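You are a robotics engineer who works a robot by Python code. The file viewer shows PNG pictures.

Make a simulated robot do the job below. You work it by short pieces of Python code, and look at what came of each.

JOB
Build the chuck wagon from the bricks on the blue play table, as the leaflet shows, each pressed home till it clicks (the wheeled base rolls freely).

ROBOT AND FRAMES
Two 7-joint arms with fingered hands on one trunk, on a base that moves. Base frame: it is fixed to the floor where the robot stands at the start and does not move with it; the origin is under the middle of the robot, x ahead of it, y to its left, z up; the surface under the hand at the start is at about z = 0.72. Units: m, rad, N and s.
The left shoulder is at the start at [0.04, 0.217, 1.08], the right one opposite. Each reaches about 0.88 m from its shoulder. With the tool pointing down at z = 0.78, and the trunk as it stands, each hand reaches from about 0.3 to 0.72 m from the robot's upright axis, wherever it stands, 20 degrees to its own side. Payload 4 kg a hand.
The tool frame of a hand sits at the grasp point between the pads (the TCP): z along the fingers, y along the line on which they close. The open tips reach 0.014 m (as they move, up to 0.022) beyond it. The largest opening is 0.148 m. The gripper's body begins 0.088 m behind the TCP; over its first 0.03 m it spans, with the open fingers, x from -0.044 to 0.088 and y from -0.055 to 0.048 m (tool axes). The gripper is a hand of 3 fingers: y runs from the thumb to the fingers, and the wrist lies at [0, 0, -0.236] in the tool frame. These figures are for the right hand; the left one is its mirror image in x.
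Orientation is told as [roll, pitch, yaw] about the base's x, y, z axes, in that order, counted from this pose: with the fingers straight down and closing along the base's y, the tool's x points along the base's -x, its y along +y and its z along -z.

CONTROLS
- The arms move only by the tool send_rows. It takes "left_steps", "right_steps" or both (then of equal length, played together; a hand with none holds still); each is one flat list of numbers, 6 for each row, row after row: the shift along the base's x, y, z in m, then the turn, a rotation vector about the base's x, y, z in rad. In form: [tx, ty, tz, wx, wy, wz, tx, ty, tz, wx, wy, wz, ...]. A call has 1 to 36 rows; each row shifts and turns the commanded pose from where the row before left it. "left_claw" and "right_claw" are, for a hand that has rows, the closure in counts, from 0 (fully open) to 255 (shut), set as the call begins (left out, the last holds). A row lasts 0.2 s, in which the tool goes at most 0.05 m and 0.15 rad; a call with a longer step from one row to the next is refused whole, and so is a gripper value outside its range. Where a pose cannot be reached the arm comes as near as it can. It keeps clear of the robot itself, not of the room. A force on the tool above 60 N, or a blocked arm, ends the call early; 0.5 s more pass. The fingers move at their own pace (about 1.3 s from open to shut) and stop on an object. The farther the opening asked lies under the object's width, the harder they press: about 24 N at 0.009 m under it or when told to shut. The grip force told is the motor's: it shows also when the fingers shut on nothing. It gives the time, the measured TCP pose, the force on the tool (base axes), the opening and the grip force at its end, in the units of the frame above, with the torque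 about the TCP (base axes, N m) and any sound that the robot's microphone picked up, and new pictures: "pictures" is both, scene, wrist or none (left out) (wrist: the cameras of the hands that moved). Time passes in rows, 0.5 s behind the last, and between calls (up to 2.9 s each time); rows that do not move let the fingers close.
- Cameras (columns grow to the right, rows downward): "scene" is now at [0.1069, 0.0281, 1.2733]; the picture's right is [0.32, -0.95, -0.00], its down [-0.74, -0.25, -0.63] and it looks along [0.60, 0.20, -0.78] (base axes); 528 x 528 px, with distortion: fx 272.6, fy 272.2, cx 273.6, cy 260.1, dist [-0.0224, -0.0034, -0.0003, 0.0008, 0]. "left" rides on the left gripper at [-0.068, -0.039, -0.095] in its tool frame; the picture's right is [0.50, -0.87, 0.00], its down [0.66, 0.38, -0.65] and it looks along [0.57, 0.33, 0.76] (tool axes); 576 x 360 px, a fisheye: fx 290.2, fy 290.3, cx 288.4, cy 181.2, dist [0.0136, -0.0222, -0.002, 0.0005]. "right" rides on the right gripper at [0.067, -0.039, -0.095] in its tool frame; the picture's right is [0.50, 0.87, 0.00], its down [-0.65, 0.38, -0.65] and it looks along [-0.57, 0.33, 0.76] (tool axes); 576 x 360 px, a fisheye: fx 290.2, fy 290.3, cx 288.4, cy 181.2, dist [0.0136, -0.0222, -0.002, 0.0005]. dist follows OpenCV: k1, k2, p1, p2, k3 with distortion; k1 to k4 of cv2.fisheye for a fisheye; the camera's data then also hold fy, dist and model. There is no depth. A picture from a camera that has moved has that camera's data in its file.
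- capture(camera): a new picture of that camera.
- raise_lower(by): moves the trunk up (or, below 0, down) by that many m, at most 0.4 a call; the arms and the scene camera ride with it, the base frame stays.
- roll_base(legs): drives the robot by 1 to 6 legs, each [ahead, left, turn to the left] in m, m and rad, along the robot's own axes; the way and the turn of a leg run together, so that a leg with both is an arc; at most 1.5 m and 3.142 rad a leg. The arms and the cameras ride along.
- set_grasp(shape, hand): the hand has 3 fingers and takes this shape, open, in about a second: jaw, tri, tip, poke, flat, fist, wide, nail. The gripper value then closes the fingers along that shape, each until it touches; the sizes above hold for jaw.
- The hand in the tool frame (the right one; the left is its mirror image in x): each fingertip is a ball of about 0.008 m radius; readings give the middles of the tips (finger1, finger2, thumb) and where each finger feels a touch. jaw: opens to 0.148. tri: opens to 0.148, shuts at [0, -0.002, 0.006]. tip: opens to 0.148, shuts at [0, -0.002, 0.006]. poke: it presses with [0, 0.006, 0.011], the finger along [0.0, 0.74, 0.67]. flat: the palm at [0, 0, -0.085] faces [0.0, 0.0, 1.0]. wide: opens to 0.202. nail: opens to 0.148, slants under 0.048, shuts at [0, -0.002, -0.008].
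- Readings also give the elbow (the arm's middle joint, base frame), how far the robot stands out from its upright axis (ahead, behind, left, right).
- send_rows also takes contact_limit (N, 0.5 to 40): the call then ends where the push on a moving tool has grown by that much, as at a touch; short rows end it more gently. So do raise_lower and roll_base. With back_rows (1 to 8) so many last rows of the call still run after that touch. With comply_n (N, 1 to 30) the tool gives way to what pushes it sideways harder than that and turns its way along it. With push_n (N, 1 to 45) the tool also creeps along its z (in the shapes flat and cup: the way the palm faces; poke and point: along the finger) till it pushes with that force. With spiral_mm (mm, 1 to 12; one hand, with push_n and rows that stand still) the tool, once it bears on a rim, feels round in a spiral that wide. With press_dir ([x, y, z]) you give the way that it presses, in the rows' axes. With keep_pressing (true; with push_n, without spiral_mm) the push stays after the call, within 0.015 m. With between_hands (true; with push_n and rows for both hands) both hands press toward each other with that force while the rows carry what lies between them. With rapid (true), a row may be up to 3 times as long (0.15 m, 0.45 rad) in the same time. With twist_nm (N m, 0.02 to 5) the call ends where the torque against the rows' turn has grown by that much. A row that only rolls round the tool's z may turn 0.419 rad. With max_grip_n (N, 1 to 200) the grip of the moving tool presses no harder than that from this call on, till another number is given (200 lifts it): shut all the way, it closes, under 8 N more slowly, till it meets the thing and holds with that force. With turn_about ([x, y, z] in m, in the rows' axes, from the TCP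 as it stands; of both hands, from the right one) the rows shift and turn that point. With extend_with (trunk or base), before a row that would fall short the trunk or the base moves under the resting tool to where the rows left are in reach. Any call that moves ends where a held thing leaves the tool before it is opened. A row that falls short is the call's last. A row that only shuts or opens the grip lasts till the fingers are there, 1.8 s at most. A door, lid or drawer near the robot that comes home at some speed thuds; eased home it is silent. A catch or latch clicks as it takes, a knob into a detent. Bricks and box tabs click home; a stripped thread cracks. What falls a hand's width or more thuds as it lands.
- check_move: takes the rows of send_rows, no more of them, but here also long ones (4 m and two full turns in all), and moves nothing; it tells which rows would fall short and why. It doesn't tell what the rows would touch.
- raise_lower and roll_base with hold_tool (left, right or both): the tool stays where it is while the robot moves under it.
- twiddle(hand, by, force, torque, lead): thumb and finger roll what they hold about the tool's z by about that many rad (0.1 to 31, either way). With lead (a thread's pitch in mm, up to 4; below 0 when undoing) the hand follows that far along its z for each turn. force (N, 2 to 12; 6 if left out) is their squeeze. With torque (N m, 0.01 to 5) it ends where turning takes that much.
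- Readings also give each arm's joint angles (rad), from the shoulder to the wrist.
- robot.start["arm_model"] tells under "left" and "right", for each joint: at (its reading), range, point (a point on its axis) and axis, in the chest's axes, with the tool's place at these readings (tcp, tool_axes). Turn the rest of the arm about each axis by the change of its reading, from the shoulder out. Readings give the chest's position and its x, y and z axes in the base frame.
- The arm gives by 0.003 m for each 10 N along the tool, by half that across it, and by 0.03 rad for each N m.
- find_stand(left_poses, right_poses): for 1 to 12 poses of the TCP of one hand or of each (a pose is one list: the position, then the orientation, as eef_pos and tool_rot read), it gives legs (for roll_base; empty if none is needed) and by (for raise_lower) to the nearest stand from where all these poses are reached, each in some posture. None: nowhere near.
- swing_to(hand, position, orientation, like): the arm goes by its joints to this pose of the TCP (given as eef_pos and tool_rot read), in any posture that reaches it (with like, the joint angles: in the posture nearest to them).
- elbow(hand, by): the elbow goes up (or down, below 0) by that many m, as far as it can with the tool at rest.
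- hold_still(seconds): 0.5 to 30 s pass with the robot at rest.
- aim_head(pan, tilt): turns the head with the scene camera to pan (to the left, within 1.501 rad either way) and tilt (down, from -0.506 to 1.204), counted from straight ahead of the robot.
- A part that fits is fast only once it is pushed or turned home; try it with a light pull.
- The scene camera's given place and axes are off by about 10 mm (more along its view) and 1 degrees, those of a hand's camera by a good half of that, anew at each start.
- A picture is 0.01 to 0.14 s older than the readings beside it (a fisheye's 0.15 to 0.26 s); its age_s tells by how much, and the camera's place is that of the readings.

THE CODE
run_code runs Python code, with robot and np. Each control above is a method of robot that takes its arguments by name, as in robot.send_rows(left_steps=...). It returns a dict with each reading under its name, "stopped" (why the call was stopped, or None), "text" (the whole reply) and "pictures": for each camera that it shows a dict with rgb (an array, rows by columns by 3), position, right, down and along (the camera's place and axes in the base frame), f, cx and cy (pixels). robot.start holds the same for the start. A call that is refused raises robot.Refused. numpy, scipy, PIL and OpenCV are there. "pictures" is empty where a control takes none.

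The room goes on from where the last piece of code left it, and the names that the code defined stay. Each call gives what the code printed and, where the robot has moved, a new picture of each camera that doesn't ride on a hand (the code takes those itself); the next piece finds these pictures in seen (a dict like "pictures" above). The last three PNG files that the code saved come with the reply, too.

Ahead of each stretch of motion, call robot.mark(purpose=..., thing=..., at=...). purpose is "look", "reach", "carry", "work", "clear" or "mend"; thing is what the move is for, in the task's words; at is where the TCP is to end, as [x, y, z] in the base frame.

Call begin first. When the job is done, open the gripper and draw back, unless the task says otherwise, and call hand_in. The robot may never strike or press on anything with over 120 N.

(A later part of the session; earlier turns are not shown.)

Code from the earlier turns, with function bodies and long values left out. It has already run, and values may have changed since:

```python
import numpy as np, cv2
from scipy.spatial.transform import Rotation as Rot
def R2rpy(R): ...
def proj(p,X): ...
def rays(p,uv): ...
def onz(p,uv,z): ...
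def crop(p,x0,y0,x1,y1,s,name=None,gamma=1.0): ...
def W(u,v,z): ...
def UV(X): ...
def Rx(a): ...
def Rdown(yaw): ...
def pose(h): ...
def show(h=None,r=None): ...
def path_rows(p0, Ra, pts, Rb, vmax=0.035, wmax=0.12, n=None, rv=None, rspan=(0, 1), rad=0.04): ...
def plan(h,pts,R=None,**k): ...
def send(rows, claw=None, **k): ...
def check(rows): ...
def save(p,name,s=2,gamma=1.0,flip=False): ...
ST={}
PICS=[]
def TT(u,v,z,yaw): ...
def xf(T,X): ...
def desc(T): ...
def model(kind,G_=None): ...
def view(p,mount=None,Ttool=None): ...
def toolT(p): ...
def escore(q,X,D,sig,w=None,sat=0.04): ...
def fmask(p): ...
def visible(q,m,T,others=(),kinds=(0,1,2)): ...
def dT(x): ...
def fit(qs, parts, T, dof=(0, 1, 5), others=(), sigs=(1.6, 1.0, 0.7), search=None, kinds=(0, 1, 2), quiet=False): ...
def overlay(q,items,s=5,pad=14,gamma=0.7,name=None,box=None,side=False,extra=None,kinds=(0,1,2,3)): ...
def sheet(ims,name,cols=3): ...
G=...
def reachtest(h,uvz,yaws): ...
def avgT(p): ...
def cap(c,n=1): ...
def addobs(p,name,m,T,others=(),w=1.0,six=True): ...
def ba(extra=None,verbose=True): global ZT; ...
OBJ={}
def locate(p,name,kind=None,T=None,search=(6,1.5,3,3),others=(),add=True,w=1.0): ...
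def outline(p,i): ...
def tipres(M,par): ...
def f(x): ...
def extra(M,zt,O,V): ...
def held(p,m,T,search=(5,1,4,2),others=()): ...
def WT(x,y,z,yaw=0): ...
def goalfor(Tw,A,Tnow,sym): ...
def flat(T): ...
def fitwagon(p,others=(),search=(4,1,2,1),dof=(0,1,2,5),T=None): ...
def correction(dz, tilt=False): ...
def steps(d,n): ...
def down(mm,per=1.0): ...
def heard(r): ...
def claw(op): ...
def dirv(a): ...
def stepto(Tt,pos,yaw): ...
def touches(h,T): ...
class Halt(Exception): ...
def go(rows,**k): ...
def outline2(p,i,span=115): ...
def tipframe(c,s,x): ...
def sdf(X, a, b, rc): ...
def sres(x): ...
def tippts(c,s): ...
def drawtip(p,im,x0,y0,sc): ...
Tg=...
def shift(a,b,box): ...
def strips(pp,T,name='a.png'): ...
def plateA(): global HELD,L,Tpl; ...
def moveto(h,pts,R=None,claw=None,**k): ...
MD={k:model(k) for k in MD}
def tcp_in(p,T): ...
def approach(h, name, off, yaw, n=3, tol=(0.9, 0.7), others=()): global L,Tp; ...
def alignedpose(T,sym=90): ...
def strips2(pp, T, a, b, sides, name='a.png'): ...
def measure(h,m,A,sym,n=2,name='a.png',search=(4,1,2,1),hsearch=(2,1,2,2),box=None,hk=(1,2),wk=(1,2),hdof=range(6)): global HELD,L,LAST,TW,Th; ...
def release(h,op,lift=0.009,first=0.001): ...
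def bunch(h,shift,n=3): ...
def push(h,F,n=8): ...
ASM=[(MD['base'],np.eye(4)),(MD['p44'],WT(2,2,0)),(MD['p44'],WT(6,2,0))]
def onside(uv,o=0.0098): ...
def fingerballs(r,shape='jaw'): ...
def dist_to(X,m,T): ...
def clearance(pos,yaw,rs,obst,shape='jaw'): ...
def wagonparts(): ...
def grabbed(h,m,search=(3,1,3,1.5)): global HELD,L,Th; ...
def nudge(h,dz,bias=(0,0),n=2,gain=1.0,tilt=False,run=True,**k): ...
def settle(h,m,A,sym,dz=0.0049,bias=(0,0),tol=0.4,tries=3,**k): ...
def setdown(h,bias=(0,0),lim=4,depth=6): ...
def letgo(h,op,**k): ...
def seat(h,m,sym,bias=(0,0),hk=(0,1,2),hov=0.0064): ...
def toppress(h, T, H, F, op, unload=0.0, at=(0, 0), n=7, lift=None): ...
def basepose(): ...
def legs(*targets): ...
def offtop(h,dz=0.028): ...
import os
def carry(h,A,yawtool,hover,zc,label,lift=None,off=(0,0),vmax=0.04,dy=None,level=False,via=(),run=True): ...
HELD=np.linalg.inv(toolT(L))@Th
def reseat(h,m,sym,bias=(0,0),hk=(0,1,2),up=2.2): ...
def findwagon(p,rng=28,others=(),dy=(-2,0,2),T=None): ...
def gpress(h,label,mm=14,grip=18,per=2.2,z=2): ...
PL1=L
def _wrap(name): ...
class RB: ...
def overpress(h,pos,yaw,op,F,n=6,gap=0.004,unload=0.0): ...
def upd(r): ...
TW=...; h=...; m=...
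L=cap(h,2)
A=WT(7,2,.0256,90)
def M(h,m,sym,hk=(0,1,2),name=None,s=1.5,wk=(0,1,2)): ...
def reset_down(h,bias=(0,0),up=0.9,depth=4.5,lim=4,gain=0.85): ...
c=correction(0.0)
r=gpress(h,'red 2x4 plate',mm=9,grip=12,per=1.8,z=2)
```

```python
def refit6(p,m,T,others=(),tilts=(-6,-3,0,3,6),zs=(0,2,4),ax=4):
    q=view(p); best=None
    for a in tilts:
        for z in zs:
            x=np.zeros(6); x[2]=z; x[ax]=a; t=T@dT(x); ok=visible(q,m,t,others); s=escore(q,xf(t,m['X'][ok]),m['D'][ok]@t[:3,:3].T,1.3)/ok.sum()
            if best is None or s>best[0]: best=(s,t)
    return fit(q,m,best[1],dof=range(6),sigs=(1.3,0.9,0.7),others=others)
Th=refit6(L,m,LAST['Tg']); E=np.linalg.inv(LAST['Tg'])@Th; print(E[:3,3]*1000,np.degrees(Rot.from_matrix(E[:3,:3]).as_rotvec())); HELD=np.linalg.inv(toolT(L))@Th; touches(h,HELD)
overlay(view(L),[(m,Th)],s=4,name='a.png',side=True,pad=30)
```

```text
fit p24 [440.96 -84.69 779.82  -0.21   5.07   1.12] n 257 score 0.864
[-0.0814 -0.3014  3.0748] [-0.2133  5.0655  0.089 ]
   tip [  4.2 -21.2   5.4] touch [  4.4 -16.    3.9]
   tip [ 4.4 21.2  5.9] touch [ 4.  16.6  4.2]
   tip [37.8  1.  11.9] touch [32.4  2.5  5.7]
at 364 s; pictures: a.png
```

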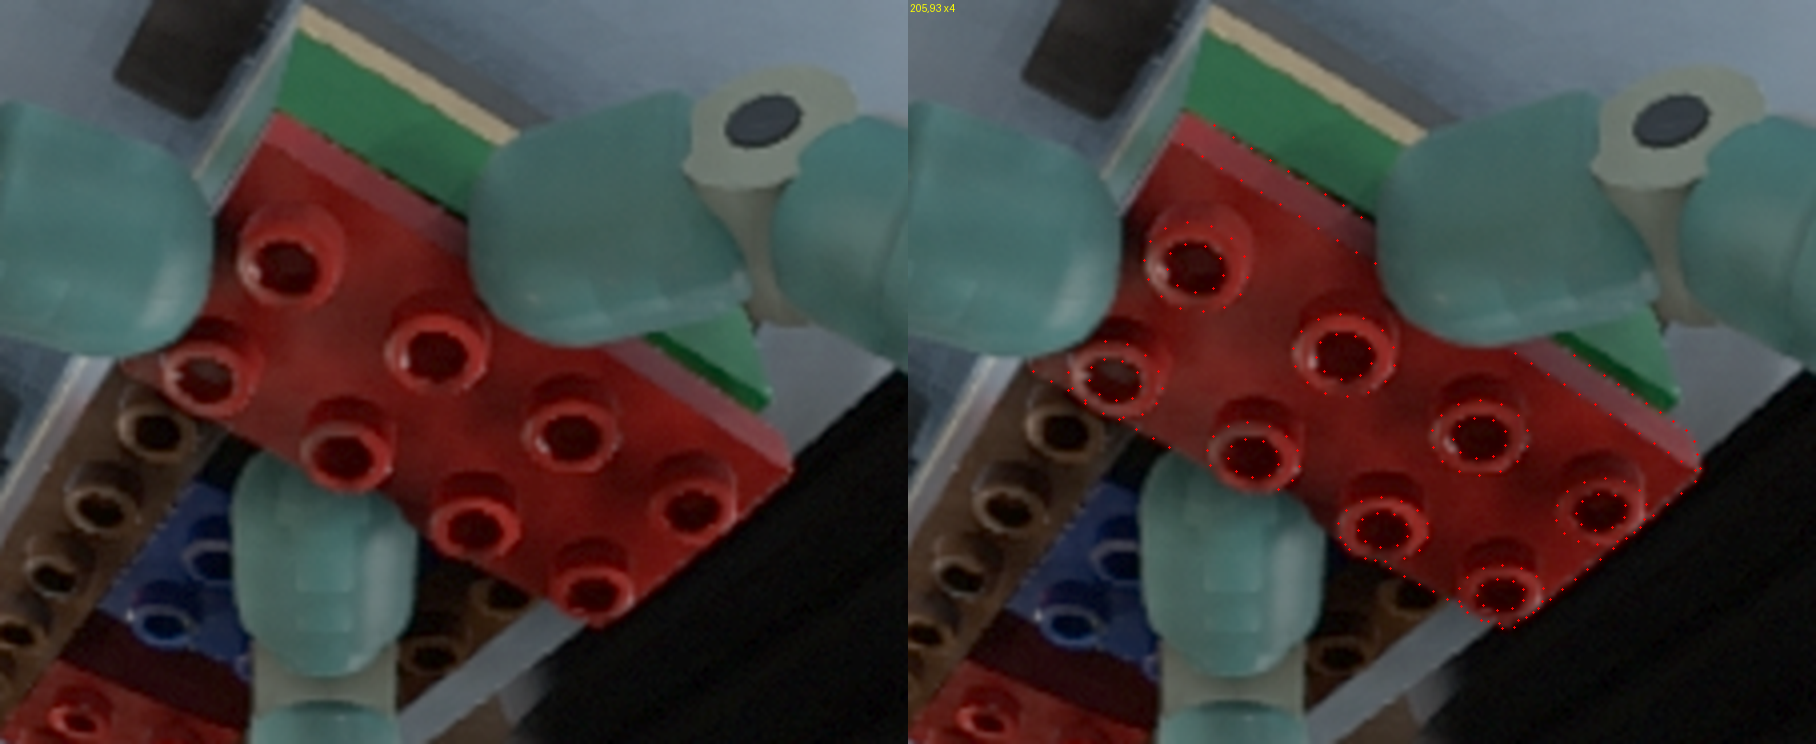

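```python
robot.mark(purpose='work',thing='red 2x4 plate',at=xf(TW@A,[-0.0025,0,0.011]).tolist())
r=go({h:down(-8.5,4.5)},max_grip_n=4); show(h,r)
letgo(h,0.047)
L=cap(h,2); TW=findwagon(L,rng=8,others=[(m,Th)]); Tg=TW@A; Th=refit6(L,m,Tg,others=[]); E=np.linalg.inv(Tg)@Th; print(E[:3,3]*1000,np.degrees(Rot.from_matrix(E[:3,:3]).as_rotvec())); print(tcp_in(L,Tg))
overlay(view(L),[(m,Th)]+wagonparts(),s=3,name='a.png')
```

```text
right uvz [ 0.4564 -0.0849  0.7769] rpy [-3.55 -0.63 92.03] F [2.2, 0.8, 3.1] T [0.0, -0.01, -0.02] open 0.0338 grip 4.5 j [1.463, 0.469, -1.677, 2.171, -2.37, 1.803, 1.119]
    tips [[0.0219, 0.0108, -0.009], [-0.0204, 0.0108, -0.009], [-0.0001, -0.024, -0.0088]] {'right_touch': [[0.0163, 0.0106, -0.0088], [-0.0155, 0.0114, -0.0087], [0.0002, -0.0183, -0.0051]]}
t 365.2 stopped None
right uvz [ 0.4538 -0.0843  0.777 ] rpy [-3.32 -0.69 92.14] F [0.3, -1.0, 0.5] T [0.01, 0.02, 0.03] open 0.0482 grip 0.0 j [1.459, 0.468, -1.679, 2.173, -2.37, 1.801, 1.119]
    tips [[0.0266, 0.0156, -0.0077], [-0.0265, 0.015, -0.0082], [0.0001, -0.0312, -0.0094]] {'right_touch': [None, [-0.0337, 0.0188, -0.0061], None]}
t 366.2 stopped None
Traceback (most recent call last):
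  File "code159", line 3, in <module>
    letgo(h,0.047)
    ~~~~~^^^^^^^^^
  File "code97", line 5, in letgo
    if any(t is not None for t in (ST.get(h+'_touch') or [])) or abs(ST[h+'_opening']-op)>0.005: raise Halt('fingers not free')
                                                                                                 ^^^^^^^^^^^^^^^^^^^^^^^^^^^^^^
Halt: fingers not free
at 366 s; pictures: scene
```

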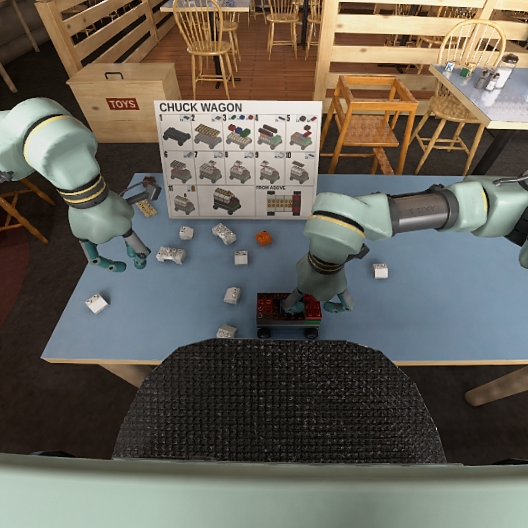

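```python
L=cap(h,2); TW=findwagon(L,rng=12,others=[(m,Th)]); Tg=TW@A; Th=refit6(L,m,Tg,others=[]); E=np.linalg.inv(Tg)@Th; print(E[:3,3]*1000,np.degrees(Rot.from_matrix(E[:3,:3]).as_rotvec())); print(tcp_in(L,Tg))
touches(h,np.linalg.inv(toolT(L))@Tg)
overlay(view(L),[(m,Th)]+wagonparts(),s=3,name='a.png')
```

```text
fit base [440.14 -32.96 750.41   0.     0.   -89.13] n 977 score 0.734
fit p24 [440.71 -81.16 779.01   0.09   5.21   1.14] n 304 score 0.858
[-0.1593 -0.2013  2.9999] [0.0794 5.2096 0.2582]
[13.488  -4.1367 -0.0243]
   tip [ -1.9 -31.2   6.4] touch None
   tip [-2.6 21.9  7.6] touch [-6.4 29.1  5.4]
   tip [44.1 -3.7 11.2] touch None
at 366 s; pictures: a.png
```

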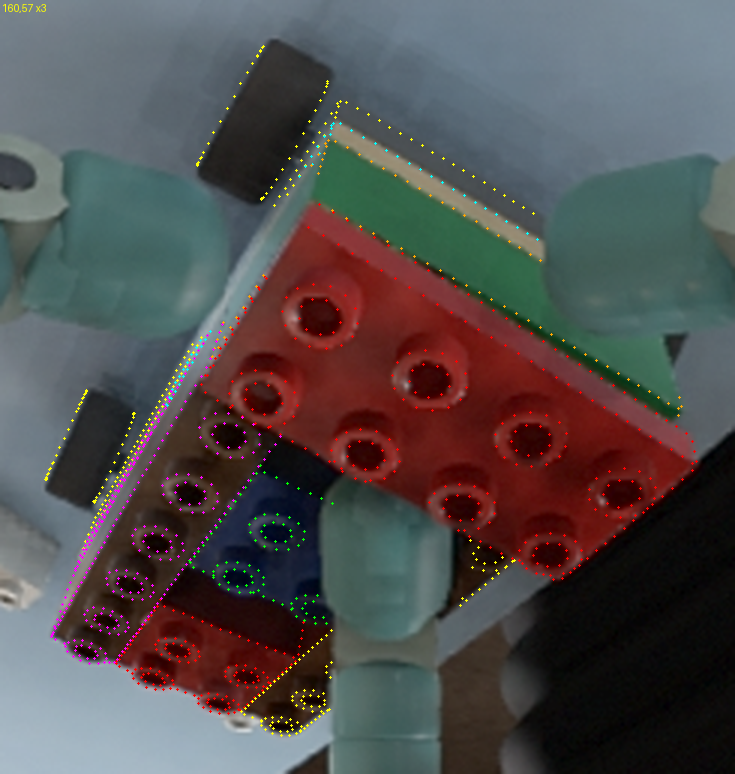

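```python
go({h:np.array([np.r_[Tg[:3,1]*0.0022+[0,0,0.003],0,0,0],np.r_[Tg[:3,1]*0.001+[0,0,0.008],0,0,0],[0,0,0.009,0,0,0]])})
L=cap(h,2); TW=findwagon(L,rng=8,others=[(m,Th)]); Tg=TW@A; Th=refit6(L,m,Tg,tilts=(3,5),zs=(2,3)); print(tcp_in(L,Tg))
r=overpress(h,xf(Tg,[-0.0028,0,0.0104+0.004+0.0005]),desc(Tg)[5]+90,0.015,30,n=9,gap=0.004)
L=cap(h,2); TW=findwagon(L,rng=8,others=[(m,Tg)]); Tg=TW@A; Th=refit6(L,m,Tg,tilts=(0,3),zs=(0,2)); E=np.linalg.inv(Tg)@Th; print(E[:3,3]*1000,np.degrees(Rot.from_matrix(E[:3,:3]).as_rotvec())); touches(h,np.linalg.inv(toolT(L))@Tg)
overlay(view(L),[(m,Th)]+wagonparts(),s=3,name='a.png')
```

```text
fit base [440.39 -30.39 750.25   0.     0.   -88.98] n 1025 score 0.634
fit p24 [441.49 -81.54 781.13   0.22   4.47   0.79] n 307 score 0.832
[13.7646 -4.2371 21.9471]
over at [ 0.4395 -0.0774  0.7952] wanted [ 0.4384 -0.0784  0.7948]
   ## heard click
right uvz [ 0.4373 -0.0761  0.7816] rpy [-0.46 -0.06 90.77] F [-2.2, -1.1, 27.3] T [-0.03, -0.04, -0.04] open 0.0172 grip 4.7 j [1.456, 0.435, -1.66, 2.168, -2.325, 1.836, 1.147]
    tips [[0.008, 0.0054, -0.0144], [-0.0116, 0.0074, -0.0101], [0.0001, -0.0108, -0.0139]] {'right_touch': [[0.0099, 0.005, -0.0062], [-0.0072, 0.0064, -0.004], [-0.0009, -0.0112, -0.0055]], 'heard': 'click'}
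t 370.9 stopped None
HEARD click
fit base [440.77 -32.98 750.89   0.     0.   -89.02] n 1022 score 0.864
fit p24 [441.55 -81.   776.19  -0.69  -0.05   0.97] n 133 score 0.746
[-0.0525 -0.0234 -0.2915] [-0.6923 -0.0462 -0.0173]
   tip [-8.7 -3.2 19.4] touch [-8.3 -5.1 11.2]
   tip [-10.6  16.4  15.1] touch [-9.6 12.   9. ]
   tip [ 7.5  4.7 19.1] touch [ 8.   5.7 10.7]
at 371 s; pictures: scene, a.png
```

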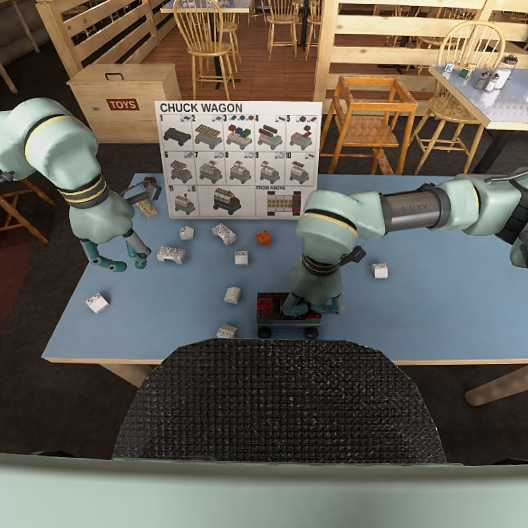

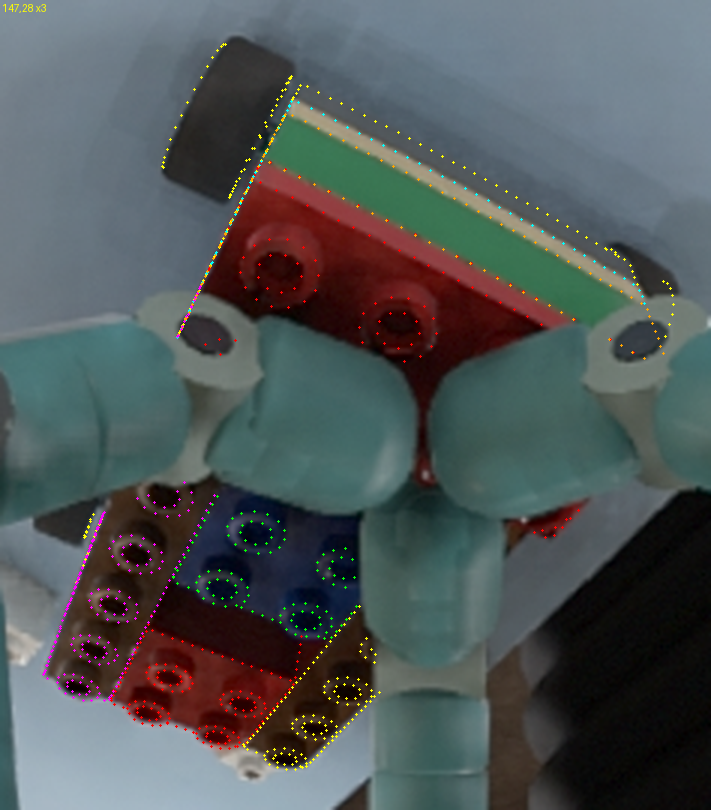

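```python
ASM.append((m,A))
def sfit(p,kind,u,v,yaws,rng=12,st=3,name=None,fine=True):
    q=view(p); mm=MD[kind]; best=[]
    for a in yaws:
        t0=TT(u,v,ZT,a); ok=visible(q,mm,t0)
        if ok.sum()<20: continue
        X=mm['X'][ok]; D=mm['D'][ok]@t0[:3,:3].T
        for x in np.arange(-rng,rng+.1,st):
            for y in np.arange(-rng,rng+.1,st):
                t=TT(u+x*1e-3,v+y*1e-3,ZT,a); best.append((escore(q,xf(t,X),D,1.4 if p['cam']!='scene' else 0.9)/len(X),t))
    best.sort(key=lambda b:-b[0]); res=[]
    for s,t in best[:4]:
        t=fit(q,mm,t,sigs=(1.2,0.8),quiet=True); ok=visible(q,mm,t); res.append((escore(q,xf(t,mm['X'][ok]),mm['D'][ok]@t[:3,:3].T,0.8)/ok.sum(),t))
    s,t=max(res,key=lambda b:b[0]); print(name or kind,p['id'],p['cam'],desc(t),'score %.2f'%s); return t
ims=[]
p=PL1
for nm,k,u,v in (('s2','slope',0.595,0.075),('s3old','slope',0.487,0.075),('s4old','slope',0.40,0.085),('s5','slope',0.465,0.385),('s1','slope',0.68,0.228)):
    try:
        t=sfit(p,k,u,v,np.arange(0,360,12),name=nm); OBJ[nm]=(MD[k],t); ims.append(overlay(view(p),[(MD[k],t)],s=4,side=True,pad=10))
    except Exception as e: print(nm,e)
p=PICS[105] if PICS[105]['cam']=='right' else PICS[104]
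t=sfit(p,'slope',0.558,-0.265,np.arange(0,360,12),name='s6'); OBJ['s6']=(MD['slope'],t); ims.append(overlay(view(p),[(MD['slope'],t)],s=4,side=True,pad=10))
sheet(ims,'a.png',cols=2)
```

```text
s2 max() iterable argument is empty
s3old 129 left [488.83  76.49 719.7    0.     0.    88.42] score 0.89
s4old 129 left [400.5   82.36 719.7    0.     0.   -29.94] score 0.73
s5 129 left [ 462.13  396.3   719.7     0.      0.   -130.76] score 0.62
s1 129 left [683.76 235.86 719.7    0.     0.   -85.44] score 0.72
s6 105 right [ 566.49 -265.11  719.7     0.      0.   -176.94] score 0.72
at 371 s; pictures: a.png
```

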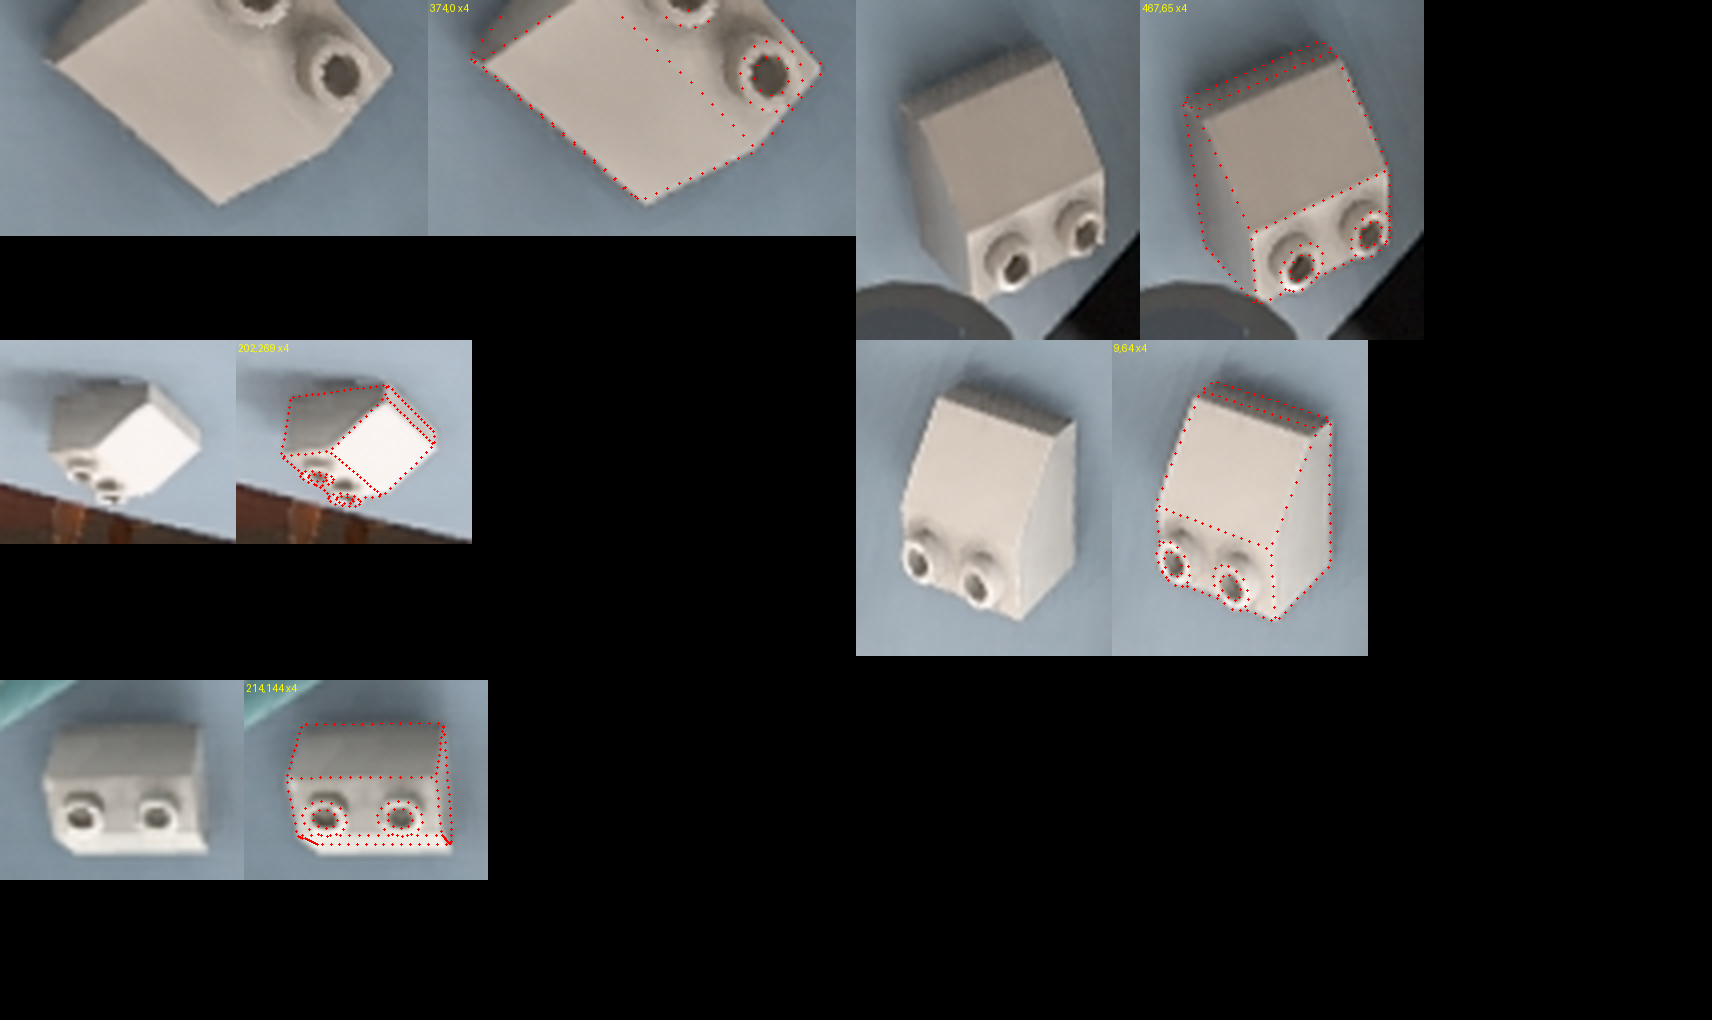

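```python
items=[('s3old',PL1),('s4old',PL1),('s5',PL1),('s1',PL1),('s6',PICS[105])]
for lip in (0.0055,0.0064,0.007,0.0076,0.0083):
    g=dict(G,lip=lip); mm=model('slope',g); tot=[]
    for nm,p in items:
        q=view(p); t=fit(q,mm,OBJ[nm][1],dof=(0,1,2,5),sigs=(0.9,0.7),quiet=True); ok=visible(q,mm,t); tot.append(escore(q,xf(t,mm['X'][ok]),mm['D'][ok]@t[:3,:3].T,0.7)/ok.sum())
    print(lip,np.round(tot,3),np.mean(tot).round(3))
# which stored hand pictures see the far parts
for nm,(u,v) in dict(archL=(0.605,0.255),archM=(0.68,0.13),archR=(0.785,-0.235),yellow=(0.716,-0.30),tan26=(0.80,0.37),b22=(0.92,0.39),s2=(0.595,0.078)).items():
    o=[]
    for p in PICS:
        if p['cam']=='scene': continue
        q=view(p); X=W(u,v,ZT+0.012); uv=proj(q,X)[0]
        if 15<uv[0]<560 and 15<uv[1]<345 and not fmask(p)[int(uv[1]),int(uv[0])]: o.append((round(float(np.linalg.norm(q['position']-X)),2),p['id'],p['cam'][0]))
    print(nm,sorted(o)[:6])
```

```text
0.0055 [0.921 0.778 0.645 0.789 0.767] 0.78
0.0064 [0.931 0.796 0.651 0.803 0.798] 0.796
0.007 [0.928 0.799 0.633 0.804 0.803] 0.793
0.0076 [0.91  0.79  0.613 0.788 0.805] 0.781
0.0083 [0.889 0.757 0.583 0.752 0.789] 0.754
archL [(0.18, 62, 'l'), (0.18, 63, 'l'), (0.19, 30, 'l'), (0.19, 64, 'l'), (0.19, 132, 'l'), (0.2, 61, 'l')]
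archM [(0.26, 74, 'r'), (0.34, 100, 'r'), (0.34, 101, 'r'), (0.34, 102, 'r'), (0.35, 99, 'r'), (0.35, 135, 'l')]
archR [(0.23, 10, 'r'), (0.23, 11, 'r'), (0.23, 12, 'r'), (0.23, 13, 'r'), (0.26, 9, 'r'), (0.44, 77, 'r')]
yellow [(0.19, 10, 'r'), (0.19, 11, 'r'), (0.19, 12, 'r'), (0.19, 13, 'r'), (0.23, 9, 'r'), (0.31, 107, 'r')]
tan26 [(0.51, 20, 'l'), (0.51, 21, 'l'), (0.51, 22, 'l'), (0.52, 23, 'l'), (0.52, 24, 'l'), (0.59, 1, 'l')]
b22 [(0.46, 6, 'r'), (0.68, 99, 'r'), (0.68, 100, 'r'), (0.68, 101, 'r'), (0.68, 102, 'r'), (0.69, 103, 'r')]
s2 [(0.19, 76, 'r'), (0.25, 69, 'l'), (0.26, 67, 'l'), (0.26, 68, 'l'), (0.26, 70, 'l'), (0.26, 99, 'r')]
at 371 s; pictures: none, as the robot has not moved
```

```python
G['lip']=0.0066; MD['slope']=model('slope')
for k in list(OBJ):
    if OBJ[k][0]['kind']=='slope': OBJ[k]=(MD['slope'],OBJ[k][1])
ims=[]
for nm,k,u,v,pid,yw in (('archL','arch',0.605,0.255,62,np.arange(0,180,9)),('archM','arch',0.68,0.13,74,np.arange(0,180,9)),('archR','arch',0.78,-0.235,10,np.arange(0,180,9)),('archR2','arch',0.78,-0.235,106,np.arange(0,180,9)),('yellow','round',0.716,-0.30,10,[0]),('yellow2','round',0.716,-0.30,106,[0]),('s2','slope',0.595,0.078,76,np.arange(0,360,12)),('s2b','slope',0.595,0.078,140,np.arange(0,360,12))):
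    p=PICS[pid]
    try:
        t=sfit(p,k,u,v,yw,name=nm); OBJ[nm]=(MD[k],t); ims.append(overlay(view(p),[(MD[k],t)],s=5,side=True,pad=8))
    except Exception as e: print(nm,e)
sheet(ims,'a.png',cols=2)
print([(p['id'],p['st']['t']) for p in PICS if p['cam']=='scene'])
```

```text
archL 62 left [606.91 260.48 719.7    0.     0.    79.91] score 0.43
archM 74 right [680.7  130.99 719.7    0.     0.    45.42] score 0.72
archR 10 right [ 791.16 -231.25  719.7     0.      0.     26.32] score 0.56
archR2 106 right [ 774.34 -229.18  719.7     0.      0.     -0.87] score 0.89
yellow 10 right [ 725.51 -303.09  719.7     0.      0.      4.68] score 0.29
yellow2 106 right [ 725.93 -304.71  719.7     0.      0.      4.19] score 0.75
s2 76 right [607.95  70.27 719.7    0.     0.   110.45] score 0.18
s2b 140 left [ 599.83   79.05  719.7     0.      0.   -176.28] score 0.70
[(0, 0.0), (3, 2.9), (8, 7.1), (19, 25.0), (59, 119.4), (66, 134.3), (89, 184.5), (104, 246.3), (111, 266.0), (144, 334.6)]
at 371 s; pictures: none, as the robot has not moved
```

```python
print([i.size for i in ims], os.getcwd())
sheet([i if i.width<800 else i.resize((800,int(i.height*800/i.width))) for i in ims],'b.png',cols=2)
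```

```text
[(1020, 550), (630, 335), (780, 460), (550, 185), (500, 270), (320, 205), (770, 380), (600, 265)] /workdir/runs/start0
at 371 s; pictures: b.png
```

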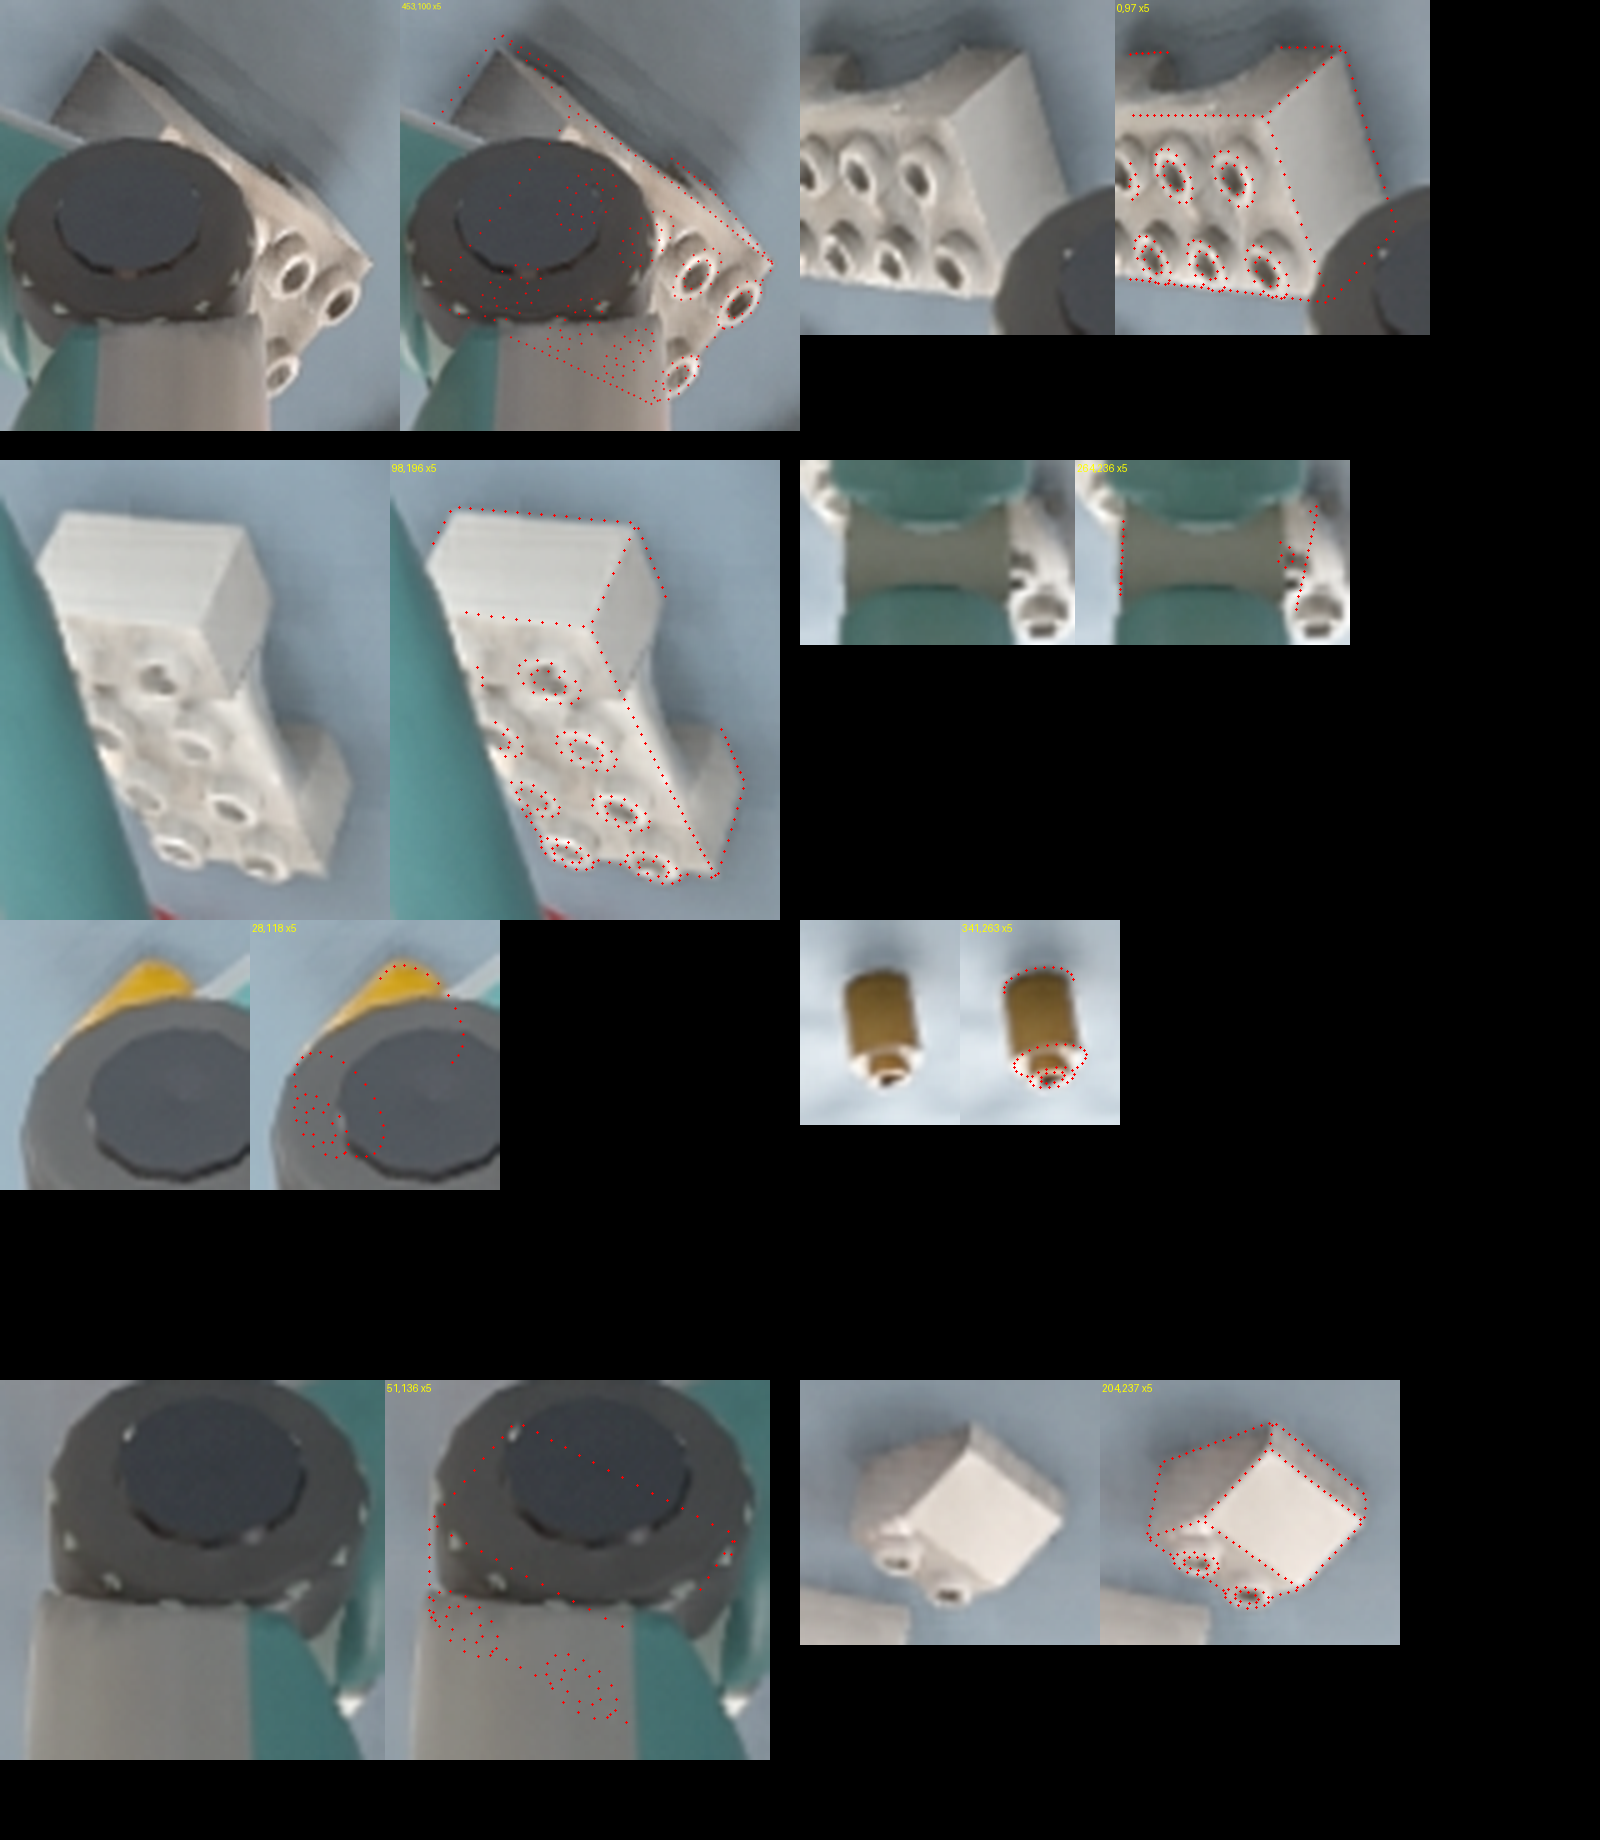

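```python
OBJ['s2']=OBJ.pop('s2b'); OBJ['yellow']=OBJ.pop('yellow2'); OBJ.pop('archR2')
ims=[]
for pid in (104,0,3,8,19,66,89):
    p=PICS[pid]
    t=sfit(p,'b22',0.925,0.39,np.arange(0,90,7.5),rng=24,st=3,name='b22'); t2=sfit(p,'p26',0.805,0.37,np.arange(25,55,5),rng=18,st=3,name='p26'); t3=sfit(p,'arch',0.685,0.128,[45],rng=15,st=3,name='archM')
    ims.append(overlay(p,[(MD['b22'],t),(MD['p26'],t2)],s=6,side=True,pad=8))
sheet(ims,'c.png',cols=3)
```

```text
b22 104 scene [921.57 405.98 719.7    0.     0.     1.01] score 0.80
p26 104 scene [810.36 389.2  719.7    0.     0.    40.34] score 0.43
archM 104 scene [690.07 135.78 719.7    0.     0.    44.18] score 0.62
b22 0 scene [920.88 365.36 719.7    0.     0.    25.21] score 0.52
p26 0 scene [803.14 366.48 719.7    0.     0.    40.34] score 0.48
archM 0 scene [700.85 125.39 719.7    0.     0.    45.78] score 0.58
b22 3 scene [938.38 400.73 719.7    0.     0.    -0.16] score 0.70
p26 3 scene [822.76 382.23 719.7    0.     0.    40.72] score 0.47
archM 3 scene [700.05 125.17 719.7    0.     0.    44.23] score 0.55
b22 8 scene [939.8  401.42 719.7    0.     0.    89.58] score 0.69
p26 8 scene [822.21 381.9  719.7    0.     0.    40.07] score 0.41
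archM 8 scene [699.86 125.14 719.7    0.     0.    43.85] score 0.52
b22 19 scene [939.52 401.14 719.7    0.     0.    89.14] score 0.74
p26 19 scene [819.32 378.99 719.7    0.     0.    40.59] score 0.42
archM 19 scene [699.91 125.78 719.7    0.     0.    46.  ] score 0.46
b22 66 scene [938.39 400.3  719.7    0.     0.     1.65] score 0.70
p26 66 scene [818.19 378.48 719.7    0.     0.    40.83] score 0.45
archM 66 scene [699.81 125.45 719.7    0.     0.    42.96] score 0.54
b22 89 scene [939.3  400.04 719.7    0.     0.     5.51] score 0.65
p26 89 scene [808.67 370.34 719.7    0.     0.    41.43] score 0.38
archM 89 scene [700.59 125.01 719.7    0.     0.    44.03] score 0.58
at 371 s; pictures: none, as the robot has not moved
```

```python
def hline(p,uv):
    r=UV(rays(p,[uv])[0]); c=UV(p['position']); return c,r
def inter(a,b):
    (c1,r1),(c2,r2)=a,b; t=np.linalg.solve(np.array([r1[:2],-r2[:2]]).T,c2[:2]-c1[:2]); return c1+r1*t[0],c2+r2*t[1]
crop(PICS[104],260,215,340,345,5,gamma=0.6).save('a.png'); crop(PICS[111],60,345,170,410,8,gamma=0.6).save('b.png')
print(inter(hline(PICS[104],(295,330)),hline(PICS[111],(126,373))))
print(ST['stands out'])
def pz(u,v,z,yaw): return [float(x) for x in np.r_[W(u,v,z),R2rpy(Rdown(yaw))]]
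r=robot.find_stand(left_poses=[pz(0.922,0.401,0.742,91),pz(0.922,0.401,0.80,91)]); print(r['text'].split('\n')[:3])
for y in (90,150,170,180):
    rows={'left':plan('left',[W(0.441,0.0,0.86),W(0.441,-0.025,0.80)],Rdown(y),vmax=0.05,wmax=0.15,rv=np.array([0,0,np.radians(y+20)]))}; print(y,end=' '); check(rows)
rows={'left':plan('left',[W(0.666,0.146,0.80),W(0.666,0.146,0.742)],Rdown(225),vmax=0.05,wmax=0.15,rv=np.array([0,0,np.radians(245)]))}; check(rows)
```

```text
(array([0.3111, 0.2359, 0.5826]), array([0.3111, 0.2359, 0.8052]))
[0.494, 0.276, 0.583, 0.403]
['legs: [[1.125, 0.0, 0.0]]', 'by: 0.0']
90 {'left': 'left hand would fall short: row 13, 14, 15 (row 13: the arm would meet the other arm; short by 0.024 m and 0.14 rad; no clear posture reaches the last pose from here; it does with the base 0.1 m ahead and 0.0 to the left; it does with the tool turned by [-0.14, -0.227, 0.0] rad about the base axes; with extend_with the robot looks for a place from which the rows are in reach)'}
150 {'left': 'left hand would fall short: row 18, 19, 20, 21, 22 (row 18: the arm would meet the other arm; short by 0.014 m and 0.122 rad; no clear posture reaches the last pose from here; it does with the base 0.1 m ahead and 0.0 to the left; it does with the tool turned by [-0.07, -0.244, 0.0] rad about the base axes; with extend_with the robot looks for a place from which the rows are in reach)'}
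170 {'left': 'left hand would fall short: row 20, 21, 22, 23, 24 (row 20: the arm would meet the other arm; short by 0.012 m and 0.122 rad; no clear posture reaches the last pose from here; it does with the base 0.1 m ahead and 0.0 to the left; it does with the tool turned by [-0.175, -0.192, 0.0] rad about the base axes; with extend_with the robot looks for a place from which the rows are in reach)'}
180 {'left': 'left hand would fall short: row 21, 22, 23, 24, 25 (row 21: the arm would meet the other arm; short by 0.014 m and 0.157 rad; the last pose is in reach with the trunk moved by -0.25 m; with extend_with the robot looks for a place from which the rows are in reach)'}
{'left': 'every row is in reach'}
at 371 s; pictures: scene, a.png, b.png
```

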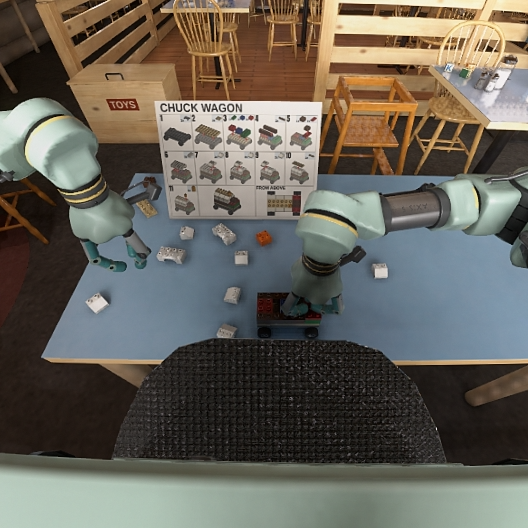

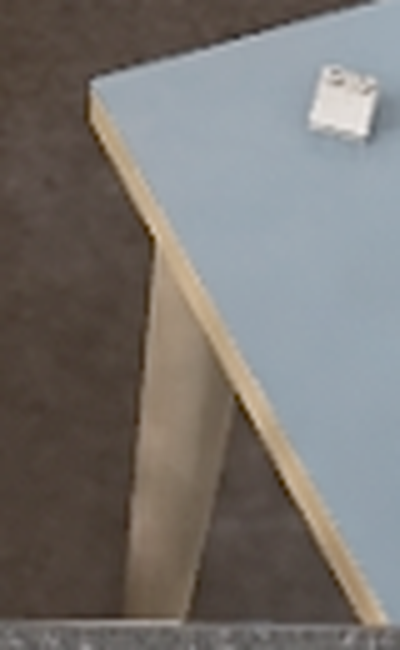

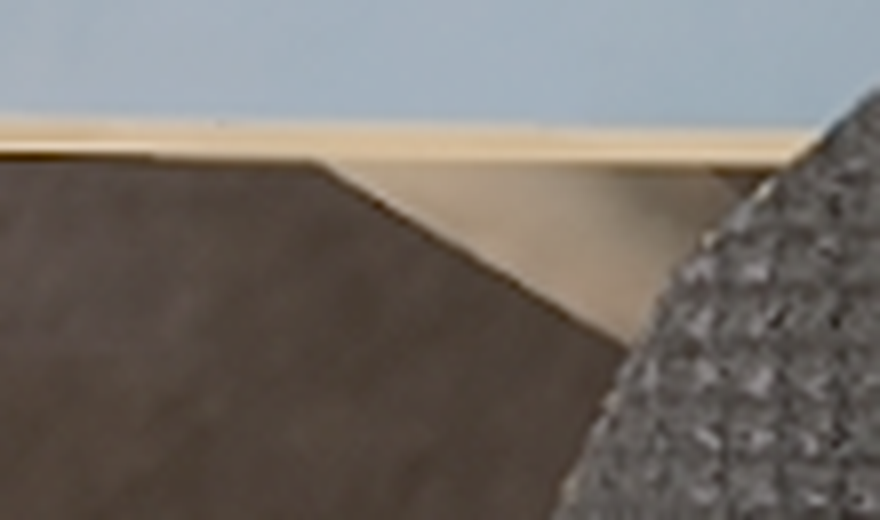

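```python
h='right'; p0,R0_=pose(h); e=W(0.30,-0.37,0.87)
robot.mark(purpose='clear',thing='red 2x4 plate',at=e.tolist())
r=send({h:down(-26,9)},claw={h:claw(0.024)}); show(h,r)
if ST.get('right_touch') and any(t is not None for t in ST['right_touch']): raise Halt('touch')
p0,R0_=pose(h)
rows={h:path_rows(p0,R0_,[p0+[0,0,0.05],W(0.40,-0.25,0.87),e],Rdown(100),vmax=0.045,rad=0.08)}
if check(rows):
    r=go(rows); show(h,r)
    R_=cap(h,2); save(R_,'a.png',2,flip=True,gamma=0.5); print(ST['stands out'])
print(sorted({tuple(p['st']['stands out']) for p in PICS if 'stands out' in p['st']},key=lambda x:x[2])[:3], min(p['st']['stands out'][3] for p in PICS if 'stands out' in p['st']))
```

```text
right uvz [ 0.4367 -0.0781  0.7952] rpy [-0.11  0.23 90.82] F [0.1, 0.3, -0.4] T [0.02, -0.01, 0.02] open 0.0249 grip 0.1 j [1.485, 0.436, -1.639, 2.18, -2.29, 1.859, 1.145]
    tips [[0.0181, 0.0108, -0.0079], [-0.0166, 0.0102, -0.0086], [-0.0004, -0.0196, -0.0077]] {}
t 372.0 stopped None
{'right': 'right hand would fall short: row 7, 8, 9, 10 (row 7: joint 4 at its end (1 is at the shoulder); short by 0.021 m and 0.017 rad; the last pose is in reach with the trunk moved by -0.1 m; with extend_with the robot looks for a place from which the rows are in reach)'}
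[(0.47, 0.276, 0.285, 0.554), (0.475, 0.276, 0.286, 0.554), (0.544, 0.276, 0.29, 0.498)] 0.277
at 372 s; pictures: scene
```

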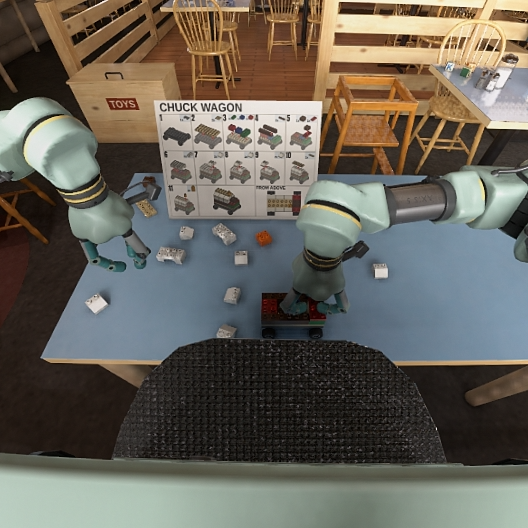

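```python
p0,R0_=pose(h); e=W(0.32,-0.47,0.86)
rows={h:path_rows(p0,R0_,[p0+[0,0,0.04],W(0.44,-0.28,0.86),e],Rdown(90),vmax=0.045,rad=0.1)}
if check(rows):
    robot.mark(purpose='clear',thing='red 2x4 plate',at=e.tolist())
    r=go(rows); show(h,r)
    R_=cap(h,2); save(R_,'a.png',2,flip=True,gamma=0.5); print(ST['stands out'])
```

```text
{'right': 'every row is in reach'}
right uvz [ 0.3204 -0.4702  0.861 ] rpy [-0.06 -0.06 90.08] F [-0.1, -0.4, 0.4] T [-0.01, 0.03, 0.03] open 0.0249 grip 0.1 j [1.71, 1.77, -1.602, 2.332, -2.203, 2.042, -0.122]
    tips [[0.0179, 0.0102, -0.0083], [-0.0166, 0.0102, -0.0086], [-0.0004, -0.0196, -0.0077]] {}
t 375.2 stopped None
[0.495, 0.276, 0.581, 0.648]
at 375 s; pictures: scene, a.png
```

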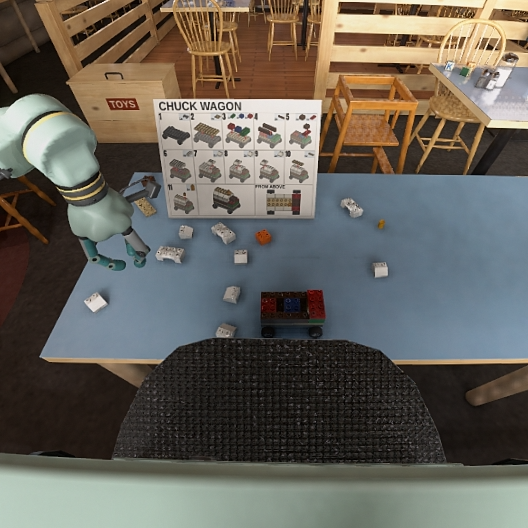

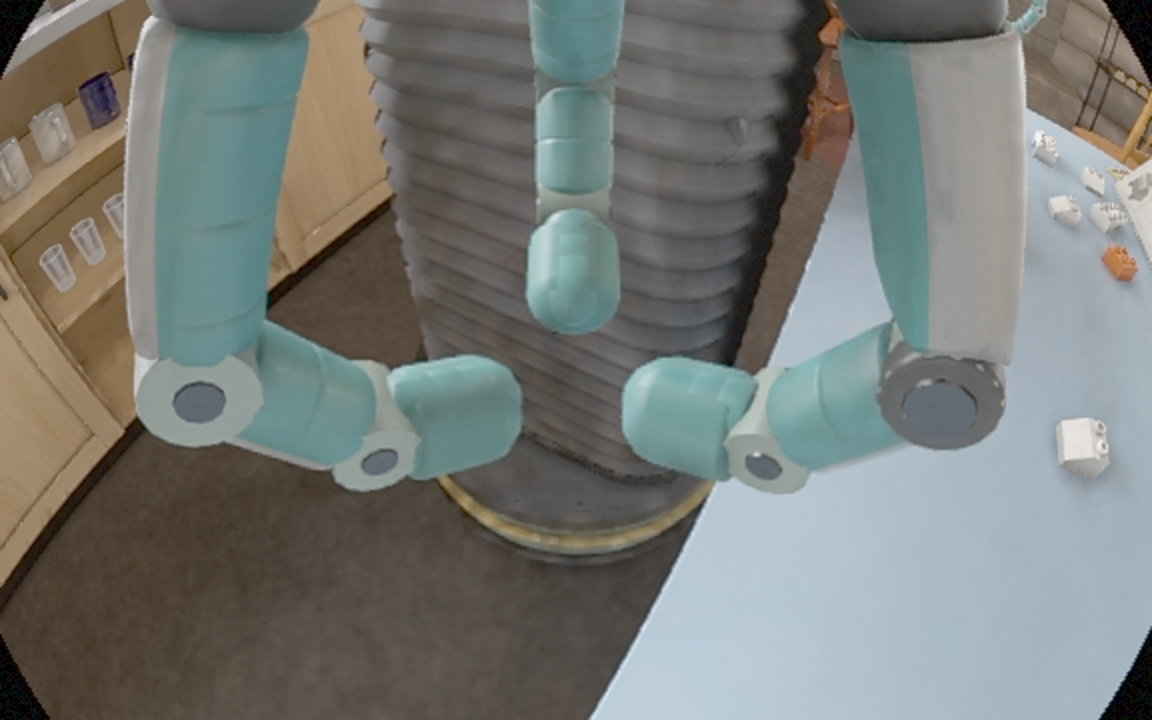

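```python
S=cap('scene',4); crop(S,440,355,528,420,8,gamma=0.5).save('a.png'); crop(S,80,350,168,415,8,gamma=0.5).save('b.png')
print(UV(S['position']))
for uv in ((466,397),(470,403),(472,393)): print(uv,UV(onz(S,[uv],0)[0]))
for uv in ((100,366),(136,387),(148,368)):
    c,r=hline(S,uv); print(uv,np.degrees(np.arctan2(r[1],r[0])),[round(c[1]+(u-c[0])*r[1]/r[0],3) for u in (0.38,0.40,0.42)])
p=PICS[104]
for uv in ((286,335),(291,265),(297,337),(306,296)):
    c,r=hline(p,uv); print(uv,np.degrees(np.arctan2(r[1],r[0])),[round(c[1]+(u-c[0])*r[1]/r[0],3) for u in (0.38,0.40,0.42)])
print(UV(onz(p,[(278,230.5)],ZT)[0]),UV(onz(S,[(40,356)],ZT)[0]))
TW=findwagon(R_,rng=12) if False else TW
```

```text
[ 0.179  -0.0127  1.2689]
(466, 397) [ 0.4261 -0.8389  0.    ]
(470, 403) [ 0.4022 -0.8463  0.    ]
(472, 393) [ 0.4415 -0.8722  0.    ]
(100, 366) 64.43727022545977 [np.float64(0.408), np.float64(0.449), np.float64(0.491)]
(136, 387) 64.08067688492983 [np.float64(0.401), np.float64(0.442), np.float64(0.483)]
(148, 368) 56.766625703823706 [np.float64(0.294), np.float64(0.325), np.float64(0.355)]
(286, 335) 62.18845552029358 [np.float64(0.416), np.float64(0.454), np.float64(0.492)]
(291, 265) 62.57921546476353 [np.float64(0.424), np.float64(0.462), np.float64(0.501)]
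(297, 337) 56.42855335770408 [np.float64(0.324), np.float64(0.354), np.float64(0.385)]
(306, 296) 55.63386378414136 [np.float64(0.314), np.float64(0.343), np.float64(0.372)]
[0.3579 0.4797 0.7197] [0.3622 0.4661 0.7197]
at 375 s; pictures: a.png, b.png
```

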